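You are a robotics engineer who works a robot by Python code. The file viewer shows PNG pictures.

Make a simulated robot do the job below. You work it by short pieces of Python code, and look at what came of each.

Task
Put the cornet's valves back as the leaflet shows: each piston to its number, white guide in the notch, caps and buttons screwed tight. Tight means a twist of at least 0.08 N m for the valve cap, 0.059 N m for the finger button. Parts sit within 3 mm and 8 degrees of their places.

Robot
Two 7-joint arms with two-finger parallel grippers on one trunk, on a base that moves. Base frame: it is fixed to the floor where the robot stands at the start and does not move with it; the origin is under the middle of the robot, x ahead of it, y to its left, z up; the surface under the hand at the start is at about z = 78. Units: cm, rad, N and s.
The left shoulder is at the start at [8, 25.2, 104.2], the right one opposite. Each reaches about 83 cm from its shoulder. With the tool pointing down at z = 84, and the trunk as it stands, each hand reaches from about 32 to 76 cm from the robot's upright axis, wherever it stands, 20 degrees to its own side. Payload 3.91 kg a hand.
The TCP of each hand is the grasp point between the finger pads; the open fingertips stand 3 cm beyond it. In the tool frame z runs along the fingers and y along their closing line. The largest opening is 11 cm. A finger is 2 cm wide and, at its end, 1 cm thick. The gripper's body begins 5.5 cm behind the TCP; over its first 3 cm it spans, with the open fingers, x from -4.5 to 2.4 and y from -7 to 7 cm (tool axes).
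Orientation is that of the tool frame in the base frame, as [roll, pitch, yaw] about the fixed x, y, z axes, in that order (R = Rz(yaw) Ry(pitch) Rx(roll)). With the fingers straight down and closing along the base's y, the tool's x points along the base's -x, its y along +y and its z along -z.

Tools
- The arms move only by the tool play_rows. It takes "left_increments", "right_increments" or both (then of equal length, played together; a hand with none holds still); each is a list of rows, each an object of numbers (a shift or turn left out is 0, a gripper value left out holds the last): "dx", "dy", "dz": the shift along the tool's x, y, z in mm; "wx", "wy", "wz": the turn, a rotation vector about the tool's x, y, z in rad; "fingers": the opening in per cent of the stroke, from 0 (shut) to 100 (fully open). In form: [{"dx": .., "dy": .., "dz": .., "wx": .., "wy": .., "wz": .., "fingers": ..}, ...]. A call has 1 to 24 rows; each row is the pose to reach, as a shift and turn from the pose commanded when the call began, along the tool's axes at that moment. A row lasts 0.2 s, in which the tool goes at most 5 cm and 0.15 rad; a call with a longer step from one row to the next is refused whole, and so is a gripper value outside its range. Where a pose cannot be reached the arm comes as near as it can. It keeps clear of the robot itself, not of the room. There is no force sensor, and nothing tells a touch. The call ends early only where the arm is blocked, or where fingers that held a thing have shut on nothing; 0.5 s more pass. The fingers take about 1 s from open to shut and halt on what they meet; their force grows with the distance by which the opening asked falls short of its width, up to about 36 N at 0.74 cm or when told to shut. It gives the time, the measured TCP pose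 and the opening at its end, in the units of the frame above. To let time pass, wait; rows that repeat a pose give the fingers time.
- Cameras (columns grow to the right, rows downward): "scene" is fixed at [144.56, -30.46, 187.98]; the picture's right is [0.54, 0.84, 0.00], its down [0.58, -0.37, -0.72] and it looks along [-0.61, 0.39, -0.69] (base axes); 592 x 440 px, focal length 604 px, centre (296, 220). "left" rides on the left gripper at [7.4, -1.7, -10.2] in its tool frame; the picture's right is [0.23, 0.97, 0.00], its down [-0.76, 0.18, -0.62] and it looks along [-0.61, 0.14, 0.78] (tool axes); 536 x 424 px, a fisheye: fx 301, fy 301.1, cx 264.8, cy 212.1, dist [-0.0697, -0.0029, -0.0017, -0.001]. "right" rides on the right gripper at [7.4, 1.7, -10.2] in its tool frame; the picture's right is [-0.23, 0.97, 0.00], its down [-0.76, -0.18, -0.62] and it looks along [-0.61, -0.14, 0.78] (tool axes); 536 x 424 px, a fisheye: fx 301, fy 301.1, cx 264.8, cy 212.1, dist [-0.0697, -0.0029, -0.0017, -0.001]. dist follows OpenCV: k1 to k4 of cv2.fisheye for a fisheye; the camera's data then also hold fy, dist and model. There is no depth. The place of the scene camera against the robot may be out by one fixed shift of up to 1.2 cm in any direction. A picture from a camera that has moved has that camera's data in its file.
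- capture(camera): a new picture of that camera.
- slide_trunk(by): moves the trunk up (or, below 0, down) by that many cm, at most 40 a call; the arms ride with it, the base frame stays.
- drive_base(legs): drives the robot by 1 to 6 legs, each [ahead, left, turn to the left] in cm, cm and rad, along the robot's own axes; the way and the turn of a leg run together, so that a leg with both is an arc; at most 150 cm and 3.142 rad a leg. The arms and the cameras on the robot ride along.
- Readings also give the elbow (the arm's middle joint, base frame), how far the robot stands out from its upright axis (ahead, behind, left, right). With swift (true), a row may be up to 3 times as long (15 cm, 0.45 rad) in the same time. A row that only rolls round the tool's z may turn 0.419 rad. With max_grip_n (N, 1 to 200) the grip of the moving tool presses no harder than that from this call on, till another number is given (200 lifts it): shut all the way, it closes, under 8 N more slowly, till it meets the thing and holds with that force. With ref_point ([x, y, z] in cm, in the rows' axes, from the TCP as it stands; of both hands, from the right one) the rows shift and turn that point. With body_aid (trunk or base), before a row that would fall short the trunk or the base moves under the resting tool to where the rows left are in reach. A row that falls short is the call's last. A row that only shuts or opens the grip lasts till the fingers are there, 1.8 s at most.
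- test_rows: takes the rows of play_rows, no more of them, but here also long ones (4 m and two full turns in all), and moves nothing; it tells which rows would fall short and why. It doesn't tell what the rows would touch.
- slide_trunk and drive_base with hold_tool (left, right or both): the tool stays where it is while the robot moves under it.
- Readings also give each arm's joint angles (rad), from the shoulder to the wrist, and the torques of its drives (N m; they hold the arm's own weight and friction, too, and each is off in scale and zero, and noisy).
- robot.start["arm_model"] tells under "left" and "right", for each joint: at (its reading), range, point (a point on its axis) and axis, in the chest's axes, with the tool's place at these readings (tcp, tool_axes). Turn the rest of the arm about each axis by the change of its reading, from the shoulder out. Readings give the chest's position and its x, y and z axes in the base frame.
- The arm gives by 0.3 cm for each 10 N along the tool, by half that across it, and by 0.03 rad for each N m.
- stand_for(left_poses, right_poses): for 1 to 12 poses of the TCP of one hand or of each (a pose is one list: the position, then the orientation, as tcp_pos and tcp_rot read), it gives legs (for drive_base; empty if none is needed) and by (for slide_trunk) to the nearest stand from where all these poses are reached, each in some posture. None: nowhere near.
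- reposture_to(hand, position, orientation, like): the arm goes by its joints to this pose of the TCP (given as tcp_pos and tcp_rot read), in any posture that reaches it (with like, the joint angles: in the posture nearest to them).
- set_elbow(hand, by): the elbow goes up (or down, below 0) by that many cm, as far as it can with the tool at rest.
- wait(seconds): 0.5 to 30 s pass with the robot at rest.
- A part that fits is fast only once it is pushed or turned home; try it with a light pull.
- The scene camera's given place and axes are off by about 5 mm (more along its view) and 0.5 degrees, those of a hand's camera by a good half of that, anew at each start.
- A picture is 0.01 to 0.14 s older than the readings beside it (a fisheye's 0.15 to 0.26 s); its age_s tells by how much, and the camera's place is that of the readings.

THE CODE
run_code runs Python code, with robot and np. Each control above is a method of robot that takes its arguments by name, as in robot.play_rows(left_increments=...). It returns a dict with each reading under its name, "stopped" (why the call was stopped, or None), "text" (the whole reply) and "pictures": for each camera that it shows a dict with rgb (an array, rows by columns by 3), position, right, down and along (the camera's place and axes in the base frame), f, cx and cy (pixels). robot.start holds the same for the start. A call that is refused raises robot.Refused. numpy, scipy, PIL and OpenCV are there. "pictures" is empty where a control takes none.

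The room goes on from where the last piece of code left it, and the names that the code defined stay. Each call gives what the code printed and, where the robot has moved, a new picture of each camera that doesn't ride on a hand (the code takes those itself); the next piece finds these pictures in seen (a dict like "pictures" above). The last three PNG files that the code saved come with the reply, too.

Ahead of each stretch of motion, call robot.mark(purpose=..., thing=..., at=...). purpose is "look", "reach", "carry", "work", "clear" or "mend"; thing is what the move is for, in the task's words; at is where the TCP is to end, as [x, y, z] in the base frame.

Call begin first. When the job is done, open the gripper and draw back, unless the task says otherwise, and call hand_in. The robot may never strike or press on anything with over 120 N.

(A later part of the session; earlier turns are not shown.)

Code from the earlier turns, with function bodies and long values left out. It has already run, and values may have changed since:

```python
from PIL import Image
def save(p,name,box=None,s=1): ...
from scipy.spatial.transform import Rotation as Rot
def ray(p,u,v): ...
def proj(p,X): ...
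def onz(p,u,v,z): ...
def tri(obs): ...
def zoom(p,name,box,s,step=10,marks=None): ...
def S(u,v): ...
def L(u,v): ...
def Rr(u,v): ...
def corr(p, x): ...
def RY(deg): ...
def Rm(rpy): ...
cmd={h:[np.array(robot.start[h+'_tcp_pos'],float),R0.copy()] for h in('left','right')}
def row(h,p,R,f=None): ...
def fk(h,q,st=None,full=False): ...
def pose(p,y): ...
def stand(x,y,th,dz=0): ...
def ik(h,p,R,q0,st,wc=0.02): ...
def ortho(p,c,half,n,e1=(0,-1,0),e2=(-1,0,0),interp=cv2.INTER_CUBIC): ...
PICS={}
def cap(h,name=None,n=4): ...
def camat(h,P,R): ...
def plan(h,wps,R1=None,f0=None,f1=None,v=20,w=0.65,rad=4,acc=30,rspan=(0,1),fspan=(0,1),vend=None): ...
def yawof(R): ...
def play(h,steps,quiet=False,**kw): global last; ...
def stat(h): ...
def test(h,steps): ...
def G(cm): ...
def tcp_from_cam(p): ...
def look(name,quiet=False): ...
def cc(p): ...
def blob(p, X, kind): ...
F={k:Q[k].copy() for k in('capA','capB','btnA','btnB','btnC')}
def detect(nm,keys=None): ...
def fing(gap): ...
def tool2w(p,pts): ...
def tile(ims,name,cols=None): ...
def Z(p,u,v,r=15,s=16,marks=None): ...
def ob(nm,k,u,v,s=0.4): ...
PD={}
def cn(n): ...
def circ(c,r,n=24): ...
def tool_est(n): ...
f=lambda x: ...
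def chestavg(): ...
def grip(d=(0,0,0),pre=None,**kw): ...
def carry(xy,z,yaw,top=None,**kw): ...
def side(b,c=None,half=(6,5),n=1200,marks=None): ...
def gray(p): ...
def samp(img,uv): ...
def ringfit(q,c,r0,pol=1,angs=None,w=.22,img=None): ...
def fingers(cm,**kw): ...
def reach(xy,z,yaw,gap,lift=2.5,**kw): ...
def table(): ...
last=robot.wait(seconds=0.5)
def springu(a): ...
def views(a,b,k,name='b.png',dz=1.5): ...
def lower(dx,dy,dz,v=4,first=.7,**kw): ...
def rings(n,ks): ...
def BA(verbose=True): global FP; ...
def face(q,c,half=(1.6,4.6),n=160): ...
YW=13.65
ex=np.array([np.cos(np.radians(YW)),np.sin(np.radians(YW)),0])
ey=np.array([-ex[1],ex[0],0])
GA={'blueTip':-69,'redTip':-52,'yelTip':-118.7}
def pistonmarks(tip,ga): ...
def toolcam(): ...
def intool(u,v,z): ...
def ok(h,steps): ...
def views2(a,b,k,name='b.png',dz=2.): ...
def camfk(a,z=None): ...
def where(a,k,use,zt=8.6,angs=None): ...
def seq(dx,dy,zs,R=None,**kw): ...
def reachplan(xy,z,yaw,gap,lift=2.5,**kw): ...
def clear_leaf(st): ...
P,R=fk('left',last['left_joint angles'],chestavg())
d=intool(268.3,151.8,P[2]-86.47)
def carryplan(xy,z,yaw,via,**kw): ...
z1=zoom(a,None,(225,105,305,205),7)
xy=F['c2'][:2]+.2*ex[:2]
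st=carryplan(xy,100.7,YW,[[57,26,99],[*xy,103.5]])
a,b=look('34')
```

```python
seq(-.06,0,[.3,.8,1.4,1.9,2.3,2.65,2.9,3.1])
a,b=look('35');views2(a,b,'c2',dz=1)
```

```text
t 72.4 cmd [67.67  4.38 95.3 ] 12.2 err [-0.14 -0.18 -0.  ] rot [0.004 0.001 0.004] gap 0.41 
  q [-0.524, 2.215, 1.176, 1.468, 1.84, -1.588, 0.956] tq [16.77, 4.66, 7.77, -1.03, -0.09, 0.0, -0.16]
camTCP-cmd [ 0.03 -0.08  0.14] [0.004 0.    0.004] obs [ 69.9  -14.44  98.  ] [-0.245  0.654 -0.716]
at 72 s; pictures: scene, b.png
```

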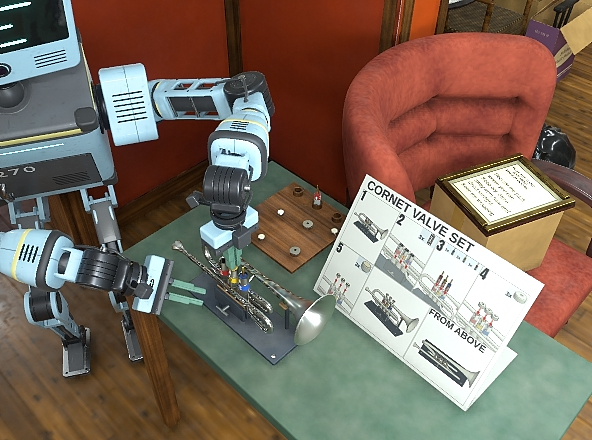

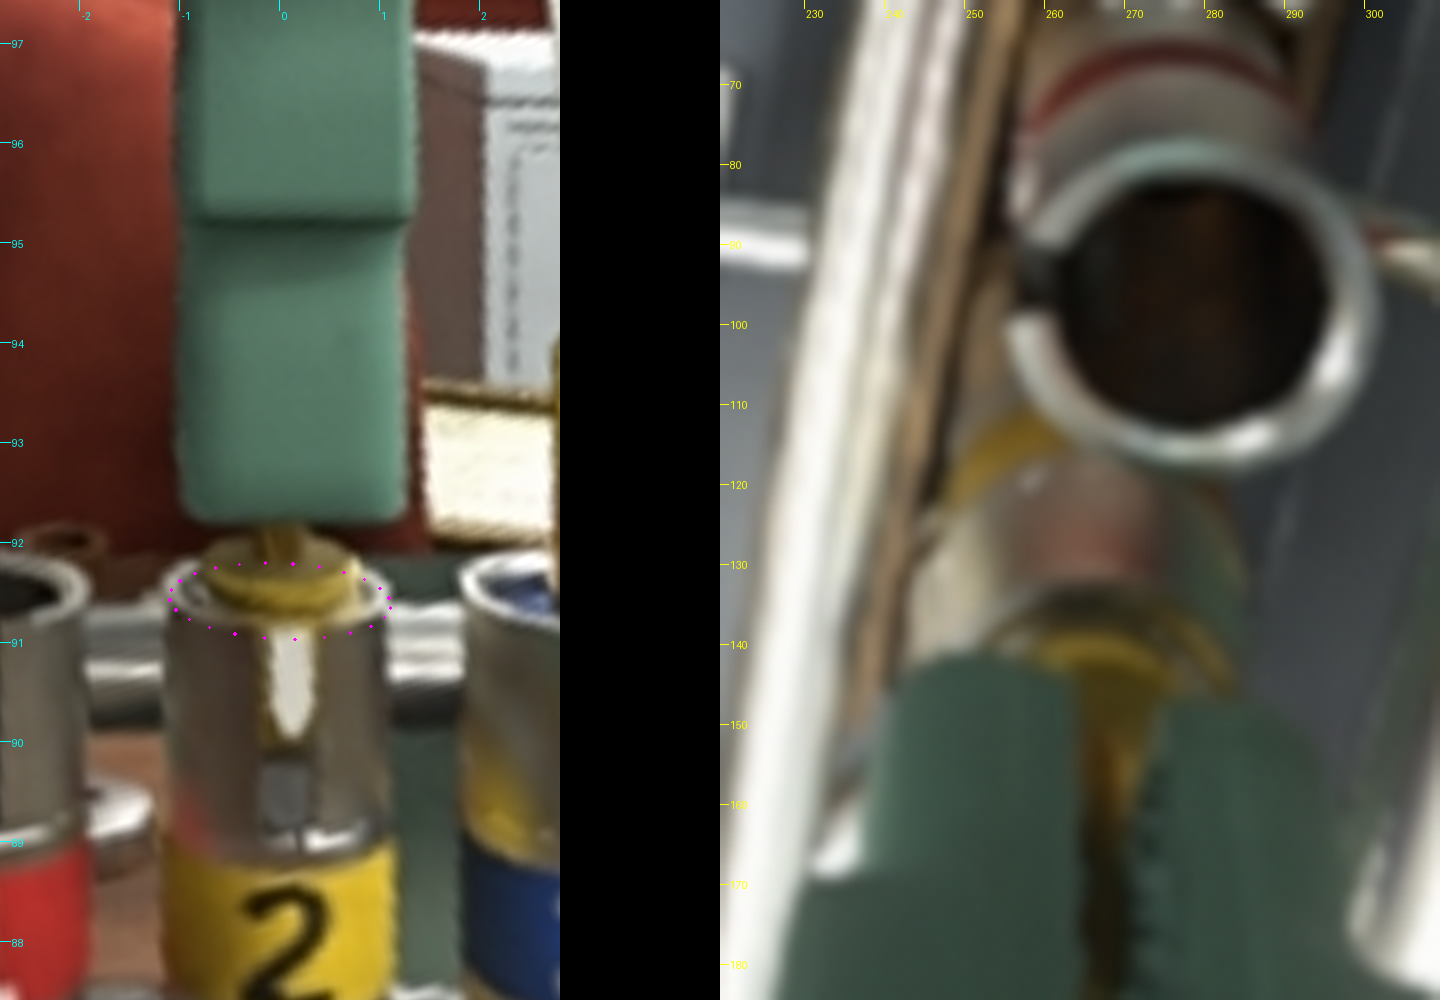

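```python
robot.mark(purpose='clear',thing='piston 2',at=cmd['left'][0].round(1).tolist())
fingers(2.2)
a,b=look('36')
cmd['left'][1]=Rot.from_rotvec([.002,0,.003]).as_matrix()@cmd['left'][1]
k='redTip';yaw=YW+GA[k]-(YW-90);xy=F[k][:2]+[.2,.1]
p=cmd['left'][0]
st=plan('left',[p+[0,0,4.8],[*xy,96],[*xy,90.5]],RY(yaw),rad=[1.5,5],rspan=(.1,.9),f1=G(2.2))
print(clear_leaf(st));assert clear_leaf(st)>3.5 and ok('left',st)
robot.mark(purpose='reach',thing='piston 1',at=[*xy.round(1),87.4])
play('left',st)
a,b=look('37');q=cc(a)
zoom(q,'b.png',(220,100,320,200),10,marks=proj(q,pistonmarks(F[k],GA[k])))
side(b,F['c2']+[0,0,1],(5,3.5),1000).save('c.png')
P,R=fk('left',last['left_joint angles'],chestavg());print(P-cmd['left'][0])
```

```text
t 73.0 cmd [67.67  4.38 95.3 ] 12.2 err [-0.13 -0.18 -0.  ] rot [0.004 0.001 0.004] gap 2.17 
  q [-0.524, 2.215, 1.176, 1.468, 1.84, -1.588, 0.956] tq [16.5, 4.49, 7.37, -0.99, -0.1, -0.02, -0.13]
camTCP-cmd [ 0.03 -0.09  0.14] [0.004 0.    0.004] obs [ 69.89 -14.45  98.01] [-0.245  0.654 -0.716]
11.161018329239724
t 76.4 cmd [50.05 37.74 90.5 ] 38.0 err [ 0.07 -0.04  0.04] rot [ 0.001  0.005 -0.004] gap 2.17 
  q [-0.417, 1.302, 1.326, 1.656, 1.449, -1.892, 0.724] tq [3.4, 9.05, 7.38, 1.87, -0.05, 0.02, -0.13]
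camTCP-cmd [-0.03 -0.07  0.07] [-0.003  0.005 -0.004] obs [ 69.9  -14.45  98.01] [-0.245  0.654 -0.716]
[ 0.028 -0.125  0.086]
at 76 s; pictures: scene, b.png, c.png
```

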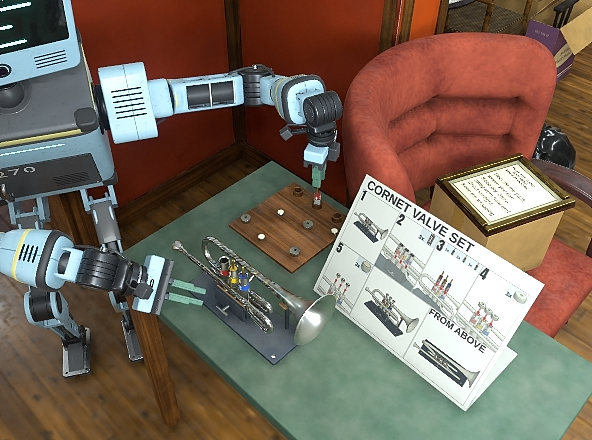

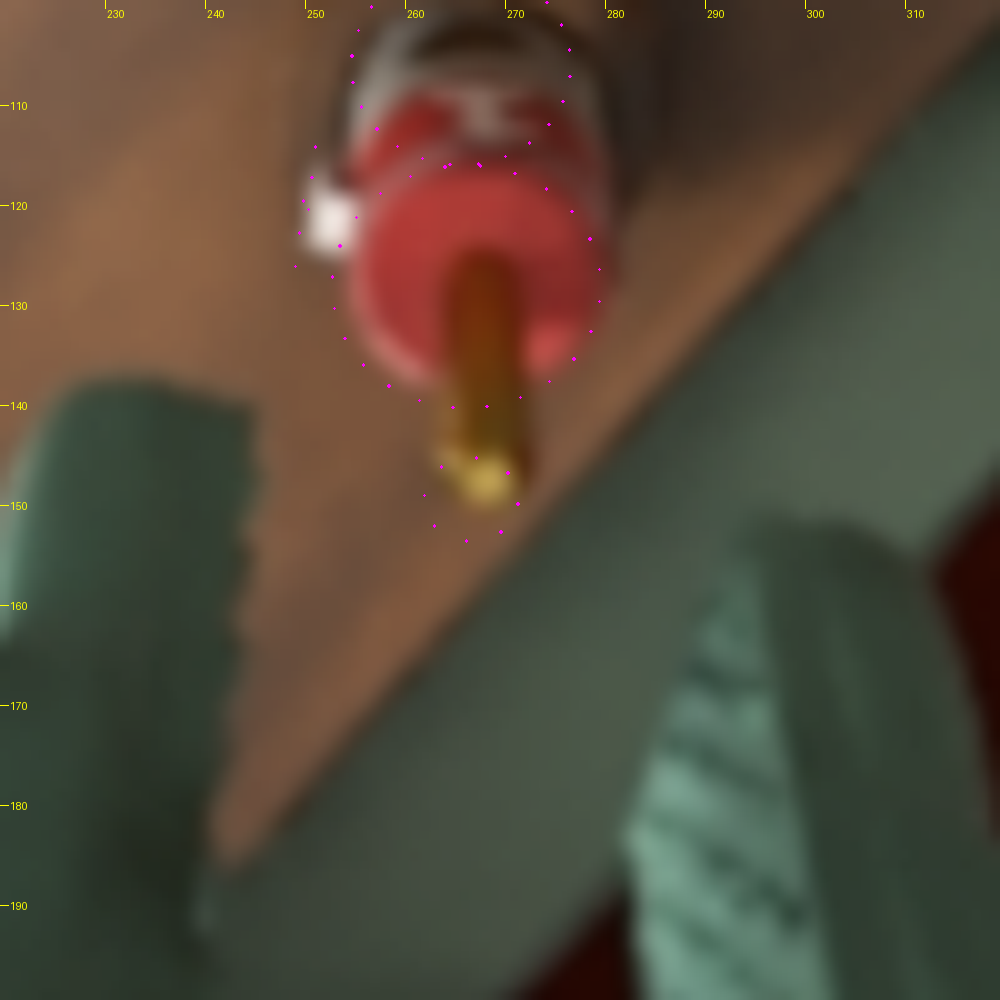

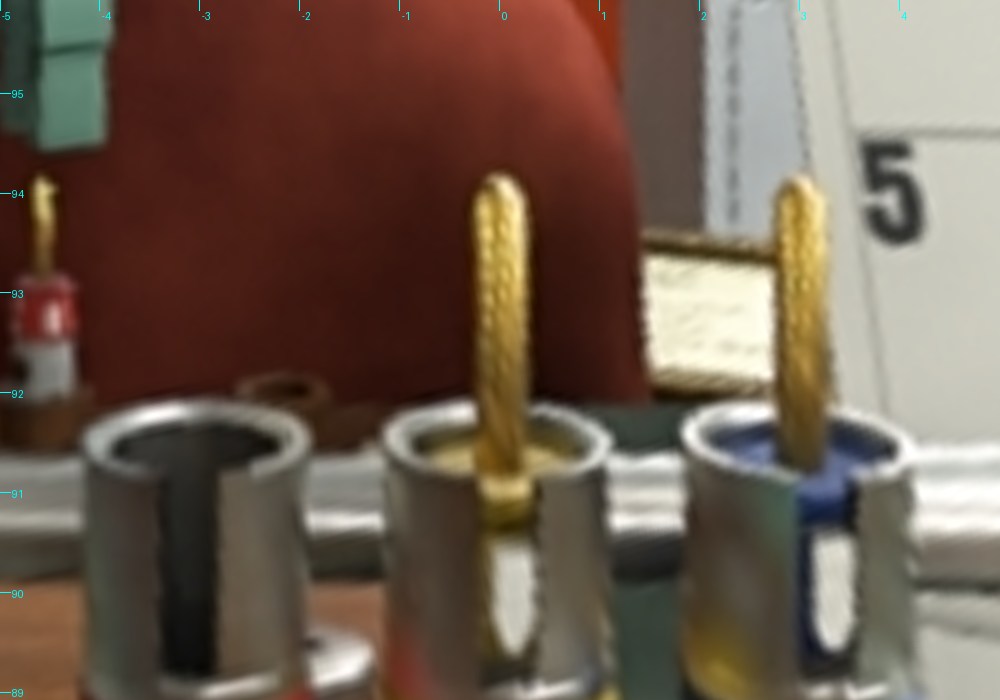

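```python
d=intool(267.8,147.2,P[2]-86.47+.2);print(d);d[2]=0
cmd['left'][1]=Rot.from_rotvec([-.001,.004,-.003]).as_matrix()@cmd['left'][1]
play('left',plan('left',[cmd['left'][0]+cmd['left'][1]@d-[0,0,P[2]-87.48]],RY(35),v=8,acc=15,f1=G(1.6)))
a,b=look('38');z0=zoom(a,None,(225,105,305,205),7,marks=proj(toolcam(),np.vstack([circ([0,0,1],.25,8),circ([0,0,4],.83)])))
r=a['rgb'][135:168,245:285].astype(float);m=r[...,0]>2.2*r[...,1];print(m.sum(),np.nonzero(m)[1].mean()+245);assert m.sum()>200 and abs(np.nonzero(m)[1].mean()+245-265)<4
grip();assert .2<last['left_finger_gap']<.6
xy=F['c1'][:2]+.15*ex[:2]+.1*ey[:2]
st=carryplan(xy,100.8,YW,[[55,25,98],[*xy,103.5]]);assert ok('left',st)
robot.mark(purpose='carry',thing='piston 1',at=[64.6,3.6,95.4])
play('left',st)
a,b=look('39');views2(a,b,'c1');where(a,'c1',['c1'],angs=np.arange(105,236,5))
tile([z0,zoom(a,None,(225,105,305,205),7)],'a.png')
```

```text
[0.185 0.133 4.316]
t 77.7 cmd [49.82 37.73 87.39] 35.0 err [-0.02 -0.14 -0.09] rot [ 0.001 -0.004 -0.   ] gap 1.51 
  q [-0.429, 1.267, 1.255, 1.679, 1.431, -1.801, 0.675] tq [2.73, 9.4, 7.64, 2.43, -0.12, 0.12, -0.15]
camTCP-cmd [ 0.12 -0.16 -0.18] [-0.001 -0.004 -0.002] obs [ 69.89 -14.45  98.01] [-0.245  0.654 -0.716]
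633 266.5734597156398
t 79.1 cmd [49.82 37.73 87.39] 35.0 err [-0.02 -0.14 -0.09] rot [ 0.001 -0.004 -0.   ] gap 0.41 
  q [-0.429, 1.267, 1.255, 1.679, 1.431, -1.801, 0.675] tq [3.02, 9.72, 7.42, 2.19, -0.08, 0.03, -0.11]
t 82.8 cmd [ 64.72   3.69 100.8 ] 13.6 err [-0.08 -0.    0.15] rot [ 0.003 -0.004  0.004] gap 0.41 
  q [-0.525, 2.176, 1.381, 1.545, 1.822, -1.768, 1.072] tq [15.92, 4.04, 7.55, -0.58, -0.08, 0.0, -0.2]
camTCP-cmd [-0.11 -0.05  0.15] [ 0.003 -0.003  0.003] obs [ 69.89 -14.43  98.  ] [-0.245  0.654 -0.716]
  c1 [0.084 0.074 0.   ] 0.871 0.003
tool axis rel c1 x 0.25 y 0.049 z 0.89 tilt [ 0.002 -0.004  0.004]
at 83 s; pictures: scene, b.png, a.png
```

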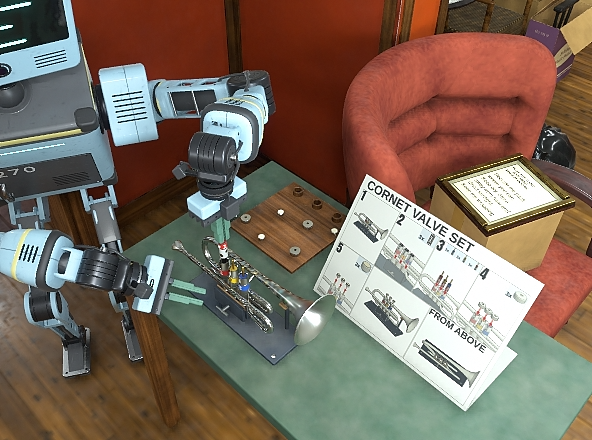

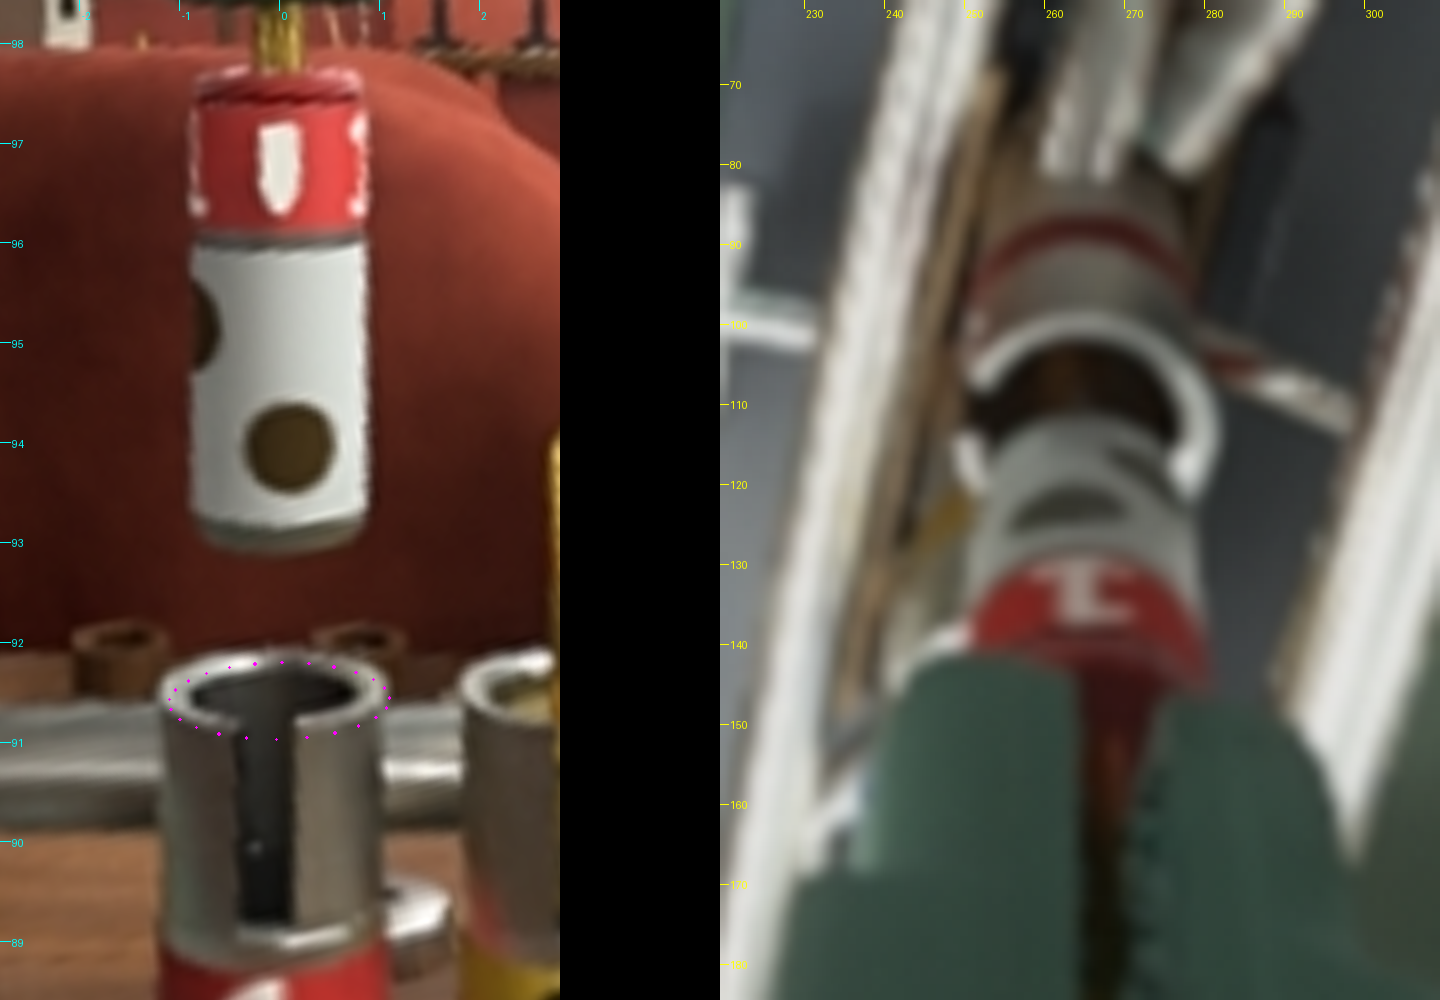

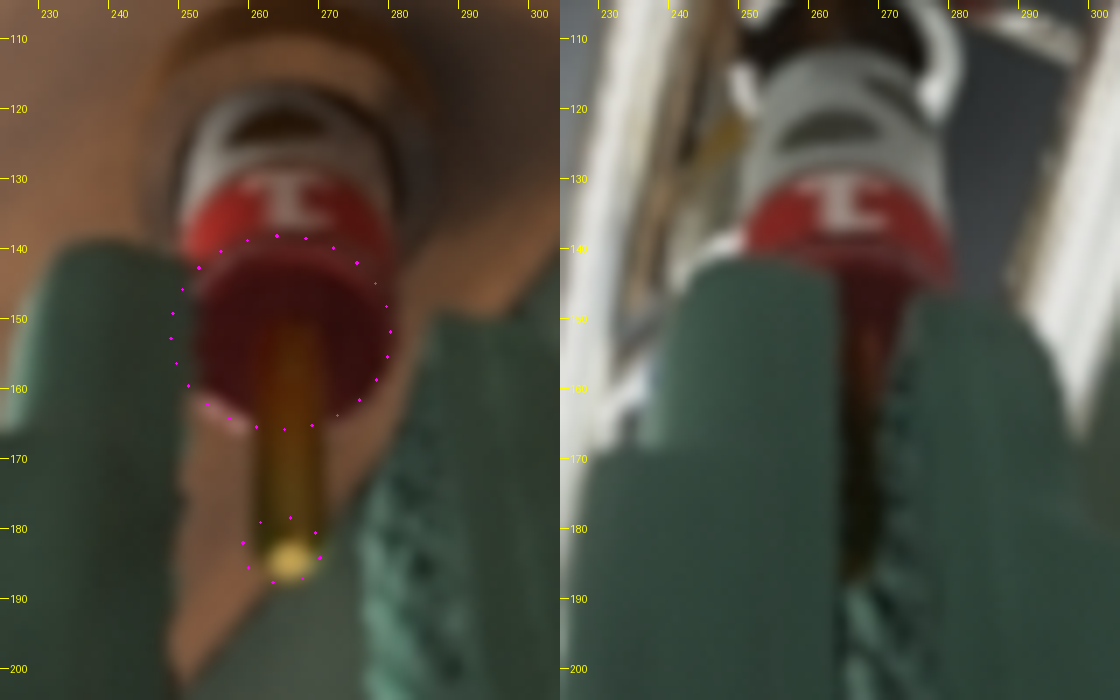

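```python
seq(-.1,.02,[.25,.6,.9,1.15,1.4,1.7,2.05,2.4],R=RY(YW-3.5))
a,b=look('40');views2(a,b,'c1')
```

```text
t 84.7 cmd [64.62  3.69 98.4 ] 10.2 err [ 0.05 -0.11  0.06] rot [ 0.003 -0.006  0.003] gap 0.41 
  q [-0.555, 2.155, 1.356, 1.585, 1.805, -1.714, 1.019] tq [15.65, 2.86, 7.82, -0.48, -0.13, -0.1, -0.06]
camTCP-cmd [-0.11 -0.    0.11] [ 0.001 -0.004  0.003] obs [ 69.9  -14.45  98.  ] [-0.245  0.654 -0.716]
at 85 s; pictures: scene, b.png
```

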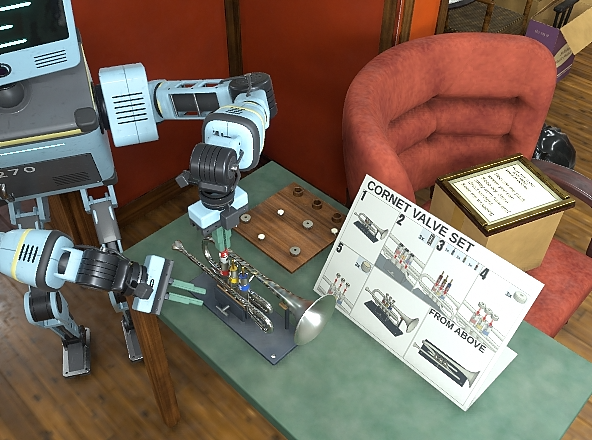

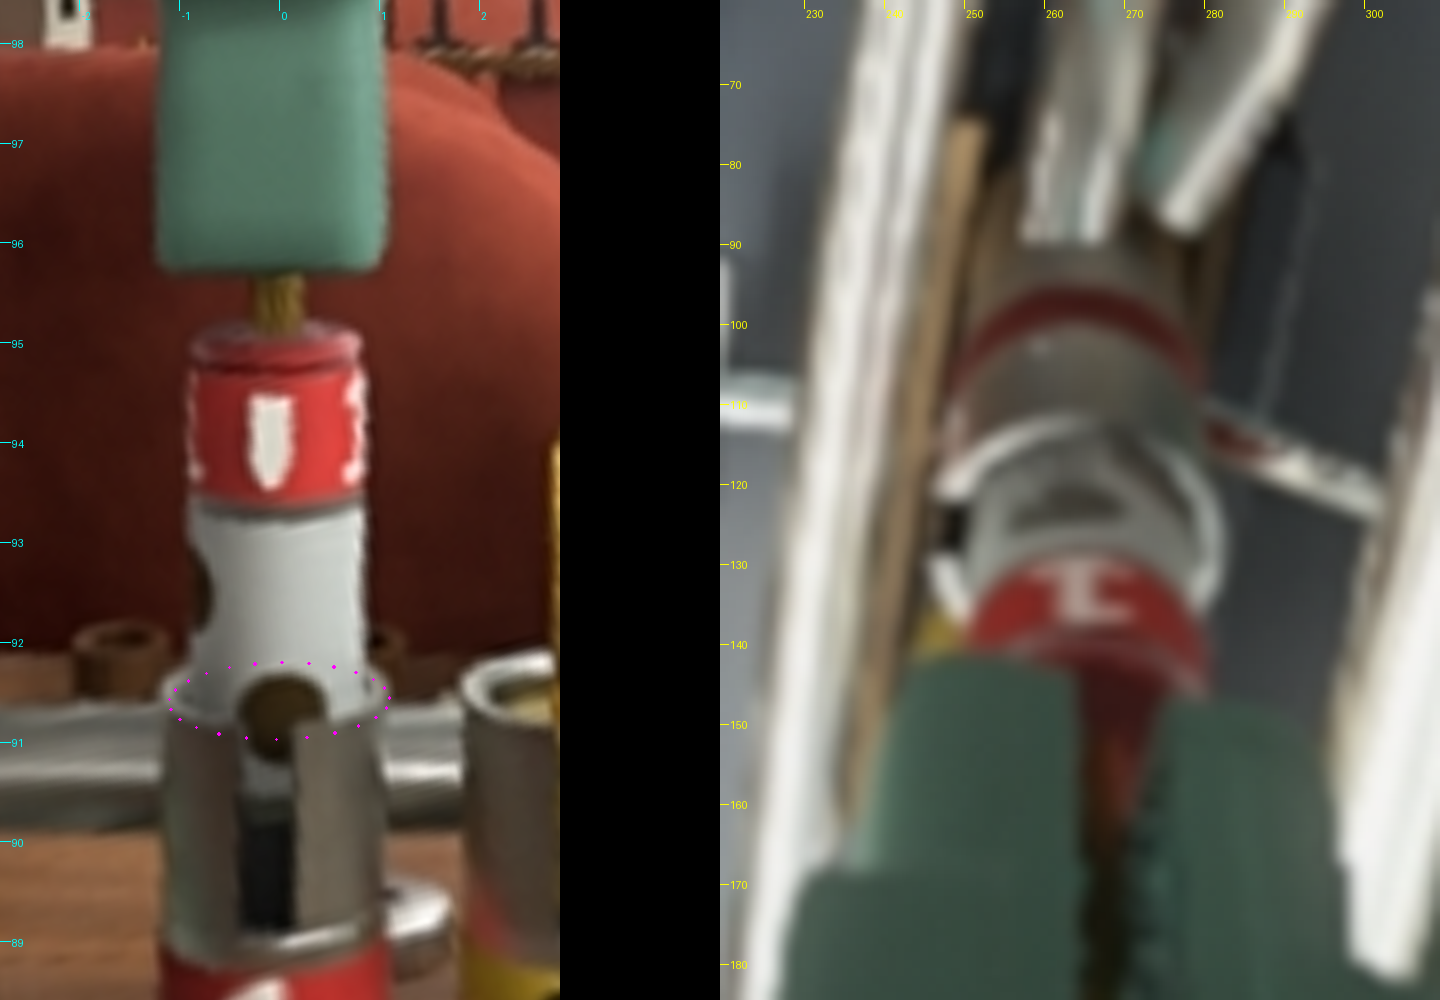

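```python
seq(-.05,-.02,[.3,.8,1.4,1.9,2.3,2.65,2.95,3.15])
a,b=look('41');views2(a,b,'c1',dz=1)
t=[]
for n,k in(('L30','capA'),('L30','capC'),('L22','capC'),('L22','capB'),('L30','capB'),('L30','btnB'),('L16','btnB'),('L22','btnB'),('R2','btnA'),('L11','btnA')):
    t.append(face(cn(n) if n in PD else cc(PICS[n]),F[k]-[0,0,.6],(2,2.5),280))
tile(t,'a.png',5)
q=cn('L8')
o=Image.fromarray(ortho(q,F['c2']-[0,0,1.3],(6,6),600,ex,-ey))
tile([o,side(PICS['R2'],F['c2']+2.7*ey-[0,0,1.3],(6,6),600)],'c.png')
```

```text
t 86.6 cmd [64.58  3.66 95.25] 10.2 err [-0.06 -0.19  0.03] rot [ 0.003 -0.006  0.003] gap 0.41 
  q [-0.593, 2.14, 1.321, 1.621, 1.778, -1.646, 1.031] tq [15.61, 3.51, 8.04, -0.41, -0.03, 0.1, -0.12]
camTCP-cmd [ 0.09 -0.22  0.07] [ 0.002 -0.002  0.004] obs [ 69.9  -14.45  98.  ] [-0.245  0.654 -0.716]
at 87 s; pictures: scene, b.png, a.png, c.png
```

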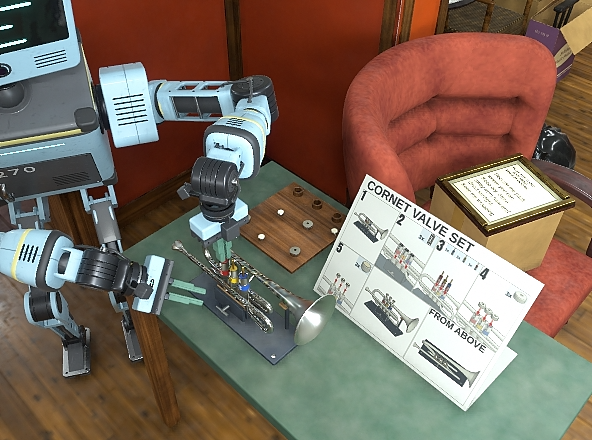

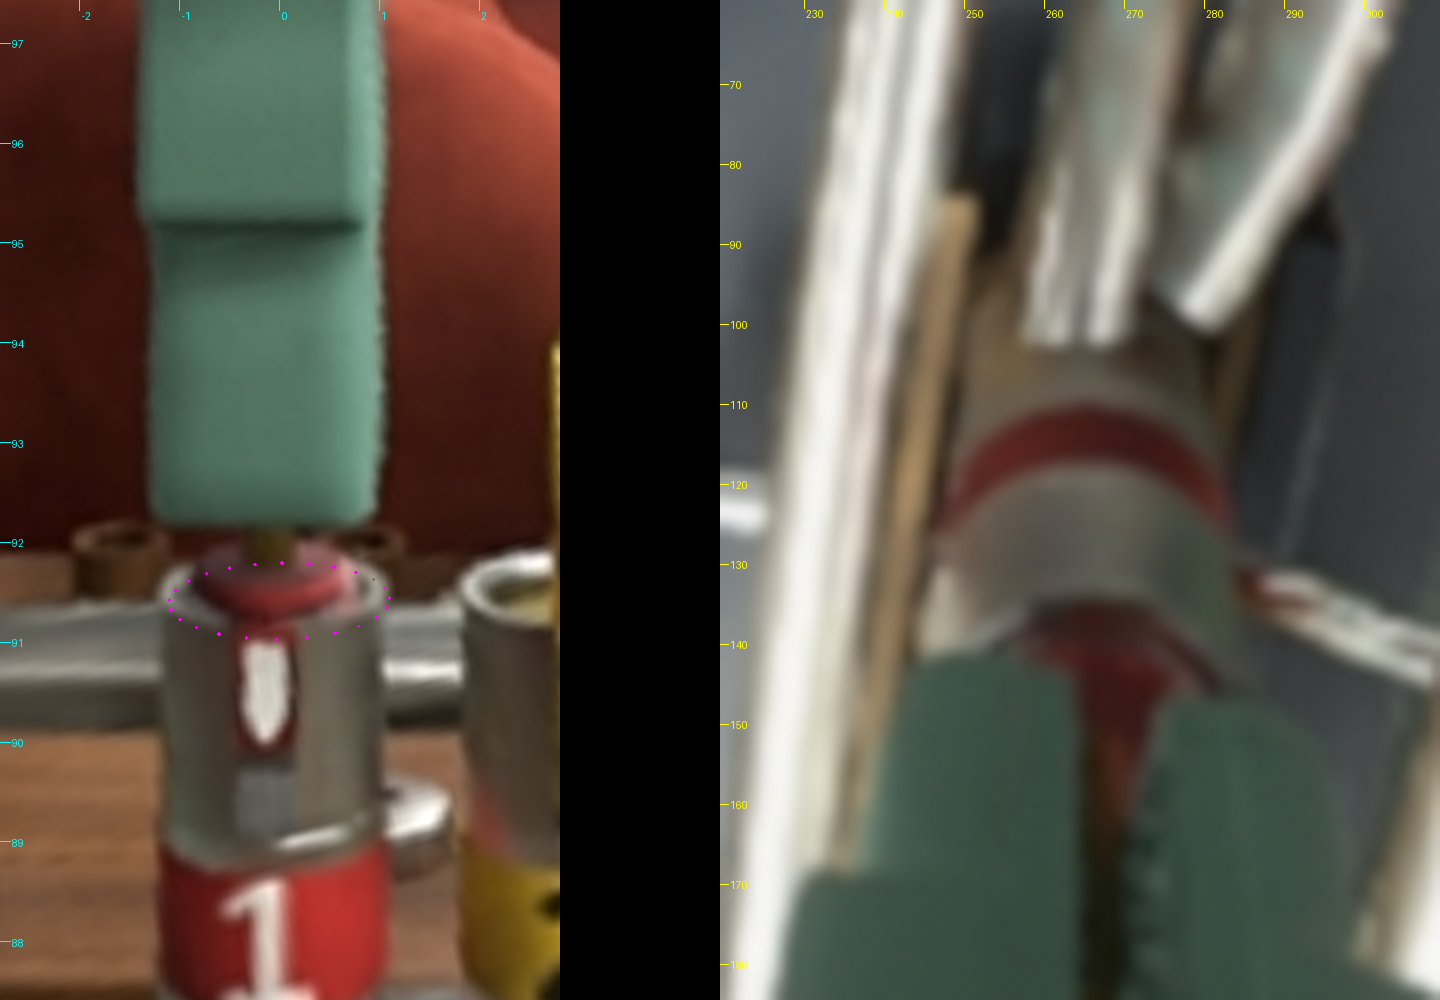

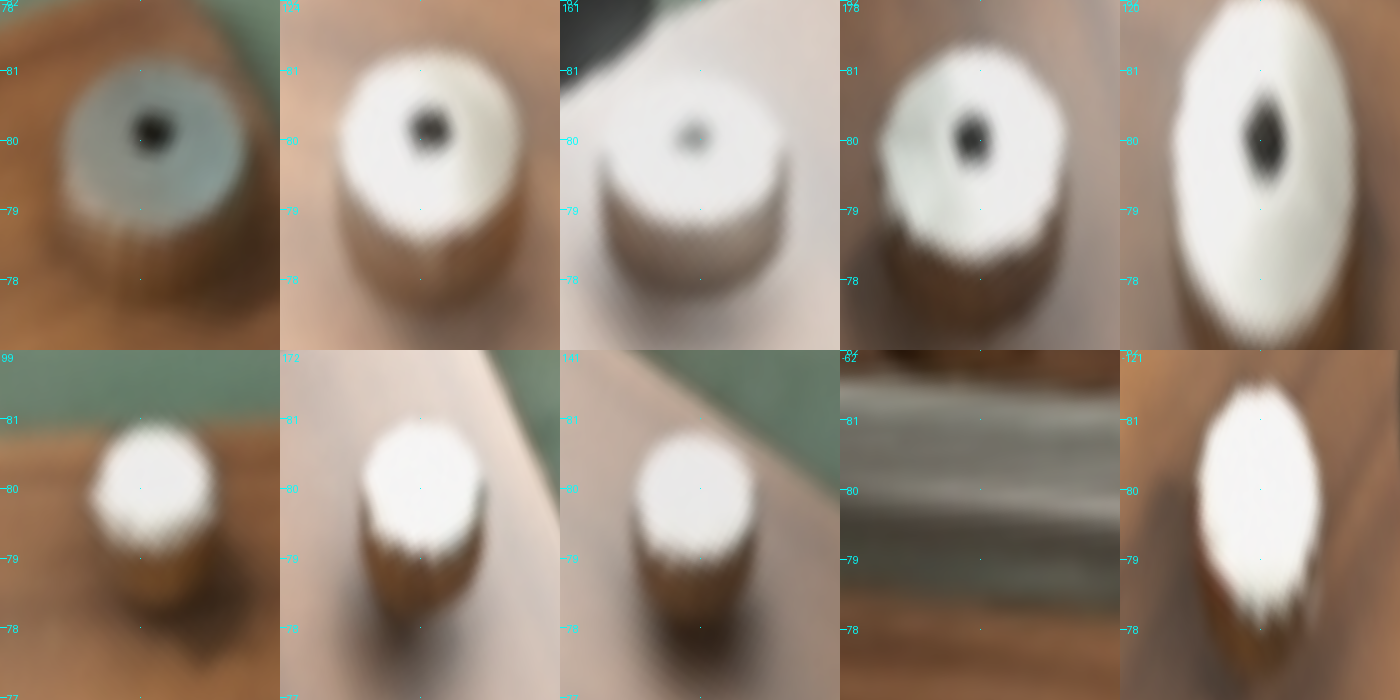

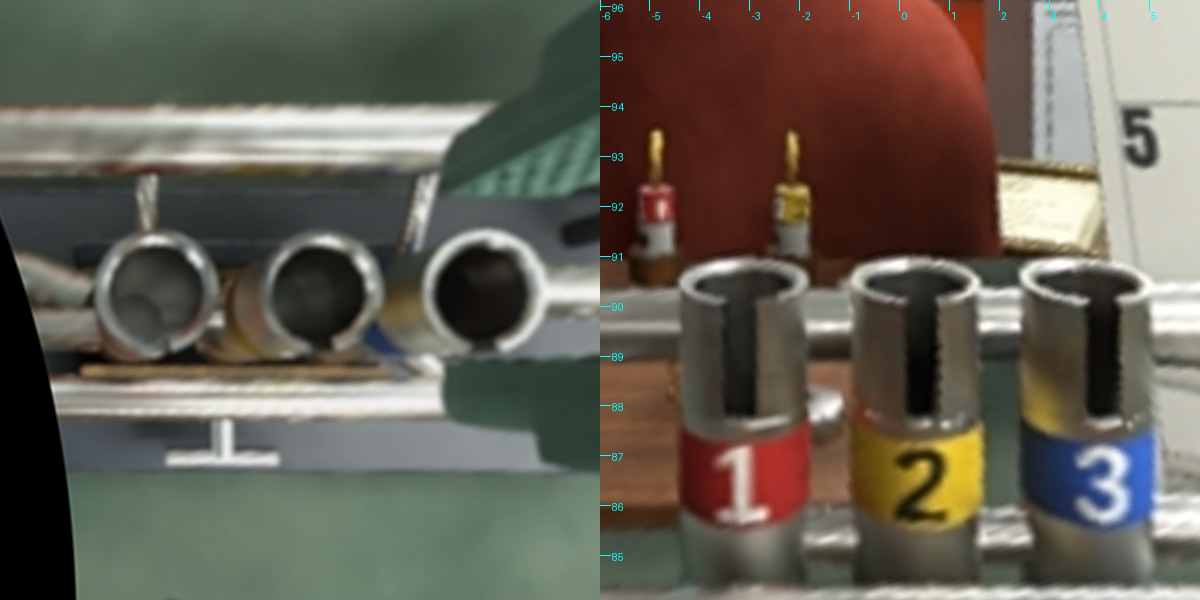

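```python
def soft(st,n=1):
    # ease the last step so that the hand has settled when its picture is taken
    if len(st)<2:return st
    (p0,R0_,f0),(p1,R1,f1)=st[-2],st[-1]
    return st[:-1]+[(p1+(p0-p1)*.15,R1,f1),(p1,R1,f1)]
def resync(g=.7):
    R=Rot.from_matrix([fk('left',last['left_joint angles'],chestavg())[1],Rm(last['left_tcp_rot'])]).mean().as_matrix()
    e=Rot.from_matrix(R@cmd['left'][1].T).as_rotvec();cmd['left'][1]=Rot.from_rotvec(g*e).as_matrix()@cmd['left'][1]
def fkerr():
    P,R=fk('left',last['left_joint angles'],chestavg());print('fk',P.round(2),'fk-cmd',(P-cmd['left'][0]).round(2),Rot.from_matrix(R@cmd['left'][1].T).as_rotvec());return P
robot.mark(purpose='clear',thing='piston 1',at=cmd['left'][0].round(1).tolist())
fingers(2.2)
a,b=look('42');P=fkerr();resync();cmd['left'][0]=P.copy()
k='capC';xy=F[k][:2];p=cmd['left'][0]
st=soft(plan('left',[p+[0,0,4.8],[*xy,95],[*xy,84.6]],RY(YW),rad=[1.5,7],f1=G(4.2),fspan=(.2,1)))
assert clear_leaf(st)>3.5 and ok('left',st)
robot.mark(purpose='reach',thing='valve cap',at=[*xy.round(1),82.3])
play('left',st)
a,b=look('43');P=fkerr();detect('L43',['capC','capB']);BA(False);print(tool_est('L43')[0],F['capC'])
save(a,'a.png',None,2)
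side(b,F['c2']+[0,0,1],(5,3.5),1000).save('c.png')
```

```text
t 87.2 cmd [64.58  3.66 95.25] 10.2 err [-0.09 -0.17  0.03] rot [ 0.003 -0.006  0.003] gap 2.19 
  q [-0.592, 2.138, 1.321, 1.623, 1.778, -1.646, 1.031] tq [15.05, 4.33, 7.29, -1.14, -0.02, 0.09, -0.21]
camTCP-cmd [ 0.05 -0.2   0.07] [ 0.002 -0.002  0.004] obs [ 69.89 -14.45  98.01] [-0.245  0.654 -0.716]
fk [64.61  3.56 95.32] fk-cmd [ 0.03 -0.1   0.07] [ 0.004 -0.005  0.003]
t 90.3 cmd [61.07 23.76 84.6 ] 13.7 err [-0.01 -0.04 -0.02] rot [-0.002  0.001 -0.003] gap 4.22 
  q [-0.635, 1.696, 1.162, 1.621, 1.616, -1.508, 0.651] tq [9.36, 5.17, 7.6, 0.31, 0.04, 0.06, -0.11]
camTCP-cmd [ 0.05 -0.01 -0.05] [-0.006  0.002 -0.002] obs [ 69.88 -14.44  98.01] [-0.245  0.654 -0.716]
fk [61.14 23.81 84.71] fk-cmd [0.07 0.05 0.11] [-0.005  0.001 -0.002]
L43 capC [265.32 148.67] 1.245 [-0.25  0.41] 
L43 capB [429.97 125.  ] 1.262 [0.39 0.04] 
cost 35.7 305 XC {'left': [0.0008, 0.0014, 0.0034, -0.052, 0.2305, 0.2069], 'right': [-0.0037, 0.0052, 0.001, 0.1742, 0.0515, 0.0022]} sd [0.0022, 0.0021, 0.0016, 0.0355, 0.0572, 0.0779] fp [-0.024  0.079 -0.026]
[61.125 23.775 84.511] [61.079 23.777 80.11 ]
at 90 s; pictures: scene, a.png, c.png
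```

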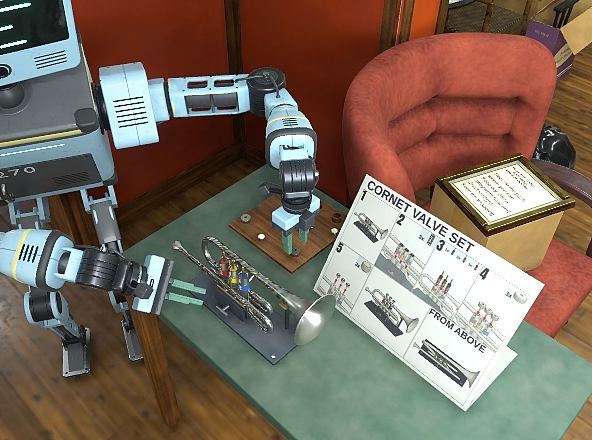

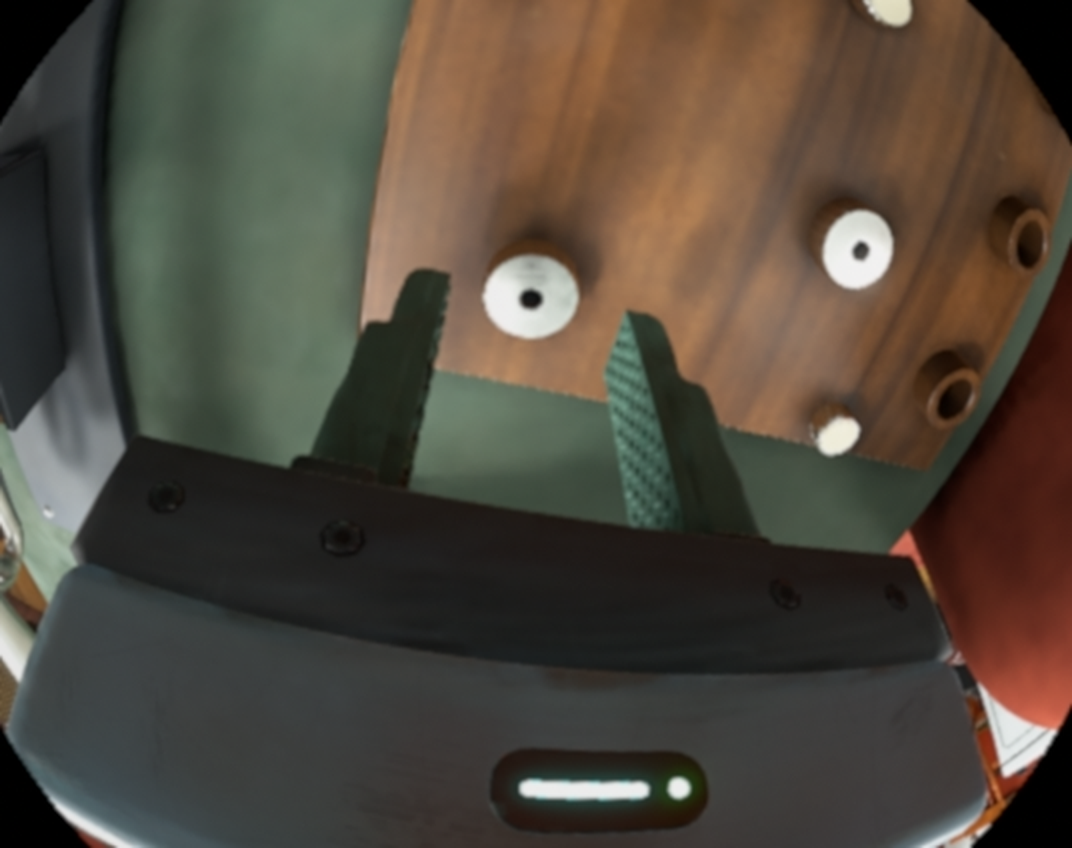

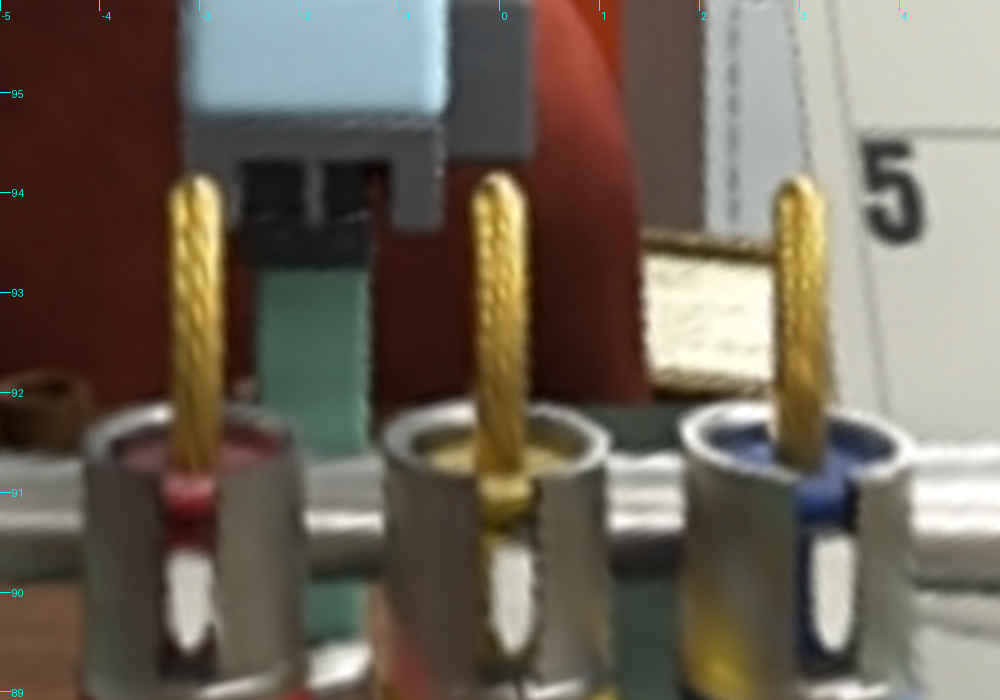

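```python
resync()
play('left',soft(plan('left',[cmd['left'][0]+[-.06,-.02,-2.3]],RY(YW),v=6,acc=12,f1=G(3.6))))
a,b=look('44');P=fkerr()
def caphole(a,zt=2.2):
    q=toolcam();q['rgb']=a['rgb'];g=a['rgb'][...,2].astype(np.float32)
    u0,v0=proj(q,[0,0,zt]);yy,xx=np.mgrid[:424,:536];m=np.hypot(xx-u0,yy-v0)<11;hi=np.percentile(g[m],80)
    for i in range(3):
        w=np.clip(hi*.7-g,0,None)*(np.hypot(xx-u0,yy-v0)<10);u0,v0=(w*xx).sum()/w.sum(),(w*yy).sum()/w.sum()
    c,r,e=ringfit(q,intool(u0,v0,zt),.3,angs=np.arange(0,360,10),w=.18,img=g)
    print('hole',round(u0,2),round(v0,2),c,round(r,3),round(e,3));return c
caphole(a);detect('L44',['capC','capB']);BA(False);print(tool_est('L44')[0])
zoom(a,'a.png',(205,110,325,215),8,marks=proj(toolcam(),np.vstack([circ([0,0,2.2],.3,8),circ([0,0,2.4],1.3),circ([0,0,3.45],1.3)])))
```

```text
t 91.5 cmd [61.01 23.74 82.3 ] 13.6 err [-0.04  0.03 -0.07] rot [ 0.003 -0.003 -0.003] gap 3.55 
  q [-0.665, 1.698, 1.127, 1.63, 1.6, -1.443, 0.661] tq [10.03, 4.87, 7.72, 0.71, -0.06, 0.04, -0.14]
camTCP-cmd [ 0.07  0.01 -0.05] [ 0.001 -0.002 -0.003] obs [ 69.89 -14.45  98.01] [-0.245  0.654 -0.716]
fk [61.02 23.72 82.41] fk-cmd [ 0.01 -0.03  0.11] [ 0.003 -0.003 -0.003]
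hole 265.61 169.58 [-0.01  0.04  2.2 ] 0.296 0.005
L44 capC [265.87 169.04] 1.203 [ 0.63 -1.04] 
L44 capB [446.49 141.94] 1.243 [-1.35 -0.17] 
cost 37.4 315 XC {'left': [0.001, 0.0017, 0.0034, -0.056, 0.2341, 0.205], 'right': [-0.0037, 0.0052, 0.001, 0.1739, 0.0516, 0.0058]} sd [0.0022, 0.0021, 0.0015, 0.035, 0.0571, 0.0779] fp [-0.024  0.079 -0.028]
[61.058 23.714 82.388]
at 92 s; pictures: scene, a.png
```

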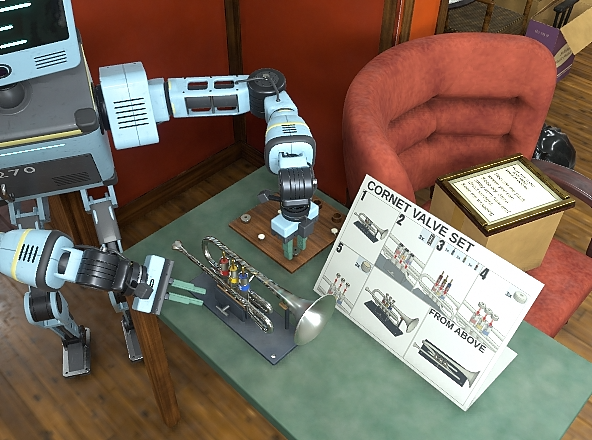

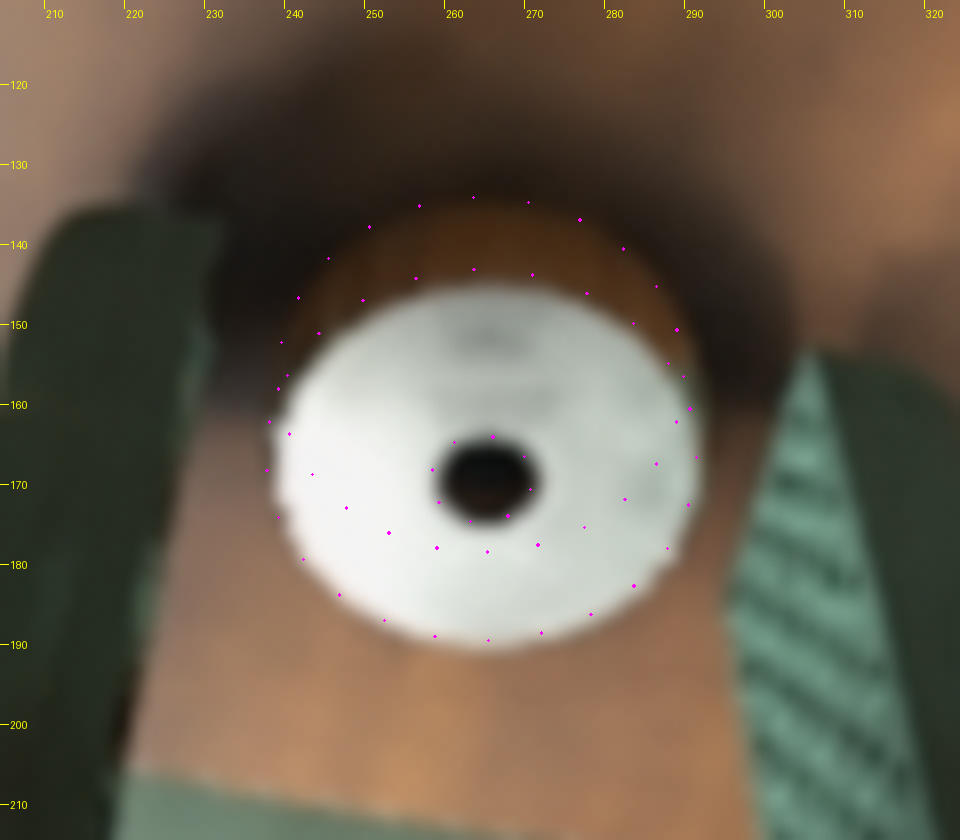

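```python
grip(max_grip_n=12);assert 2.3<last['left_finger_gap']<2.8
a,b=look('45');caphole(a)
xy=F['c3'][:2];p=cmd['left'][0]
st=soft(plan('left',[[p[0],p[1],98.5],[*xy,100.3],[*xy,98.05]],RY(YW+35),rad=[8,1.5],rspan=(.15,.85),acc=22));assert ok('left',st) and clear_leaf(st)>3.5
robot.mark(purpose='carry',thing='valve cap',at=[70.4,5.0,94.6])
play('left',st)
a,b=look('46');caphole(a);fkerr()
def views3(a,b,k,name='b.png',dz=2.):
    q,P,R=camfk(a)
    tile([side(b,F[k]+[0,0,dz],(3.5,4),700),zoom(a,None,(215,95,315,210),7,marks=proj(q,[F[kk]+[0,0,2.72] for kk in('c1','c2','c3')]))],name)
views3(a,b,'c3');zoom(a,'a.png',(160,20,380,230),4.5)
```

```text
t 92.5 cmd [61.01 23.74 82.3 ] 13.6 err [-0.04  0.02 -0.08] rot [ 0.003 -0.003 -0.005] gap 2.65 
  q [-0.665, 1.698, 1.127, 1.63, 1.6, -1.443, 0.661] tq [10.27, 4.35, 7.69, 0.94, -0.08, -0.01, -0.13]
camTCP-cmd [ 0.06 -0.01 -0.05] [ 0.001 -0.002 -0.004] obs [ 69.89 -14.45  98.  ] [-0.245  0.654 -0.716]
hole 264.69 171.82 [-0.146  0.028  2.2  ] 0.303 0.003
t 95.7 cmd [70.43  4.98 98.05] 48.7 err [-0.07 -0.01 -0.23] rot [ 0.004 -0.003 -0.004] gap 2.65 
  q [-0.609, 2.264, 1.349, 1.295, 1.777, -1.703, 1.503] tq [17.27, 3.06, 6.98, -1.26, -0.1, 0.08, -0.2]
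camTCP-cmd [-0.07  0.01 -0.07] [ 0.002 -0.003 -0.001] obs [ 69.89 -14.45  98.01] [-0.245  0.654 -0.716]
hole 264.53 175.4 [-0.149  0.027  2.2  ] 0.318 0.009
fk [70.35  4.99 98.02] fk-cmd [-0.07  0.01 -0.03] [ 0.002 -0.005 -0.001]
at 96 s; pictures: scene, b.png, a.png
```

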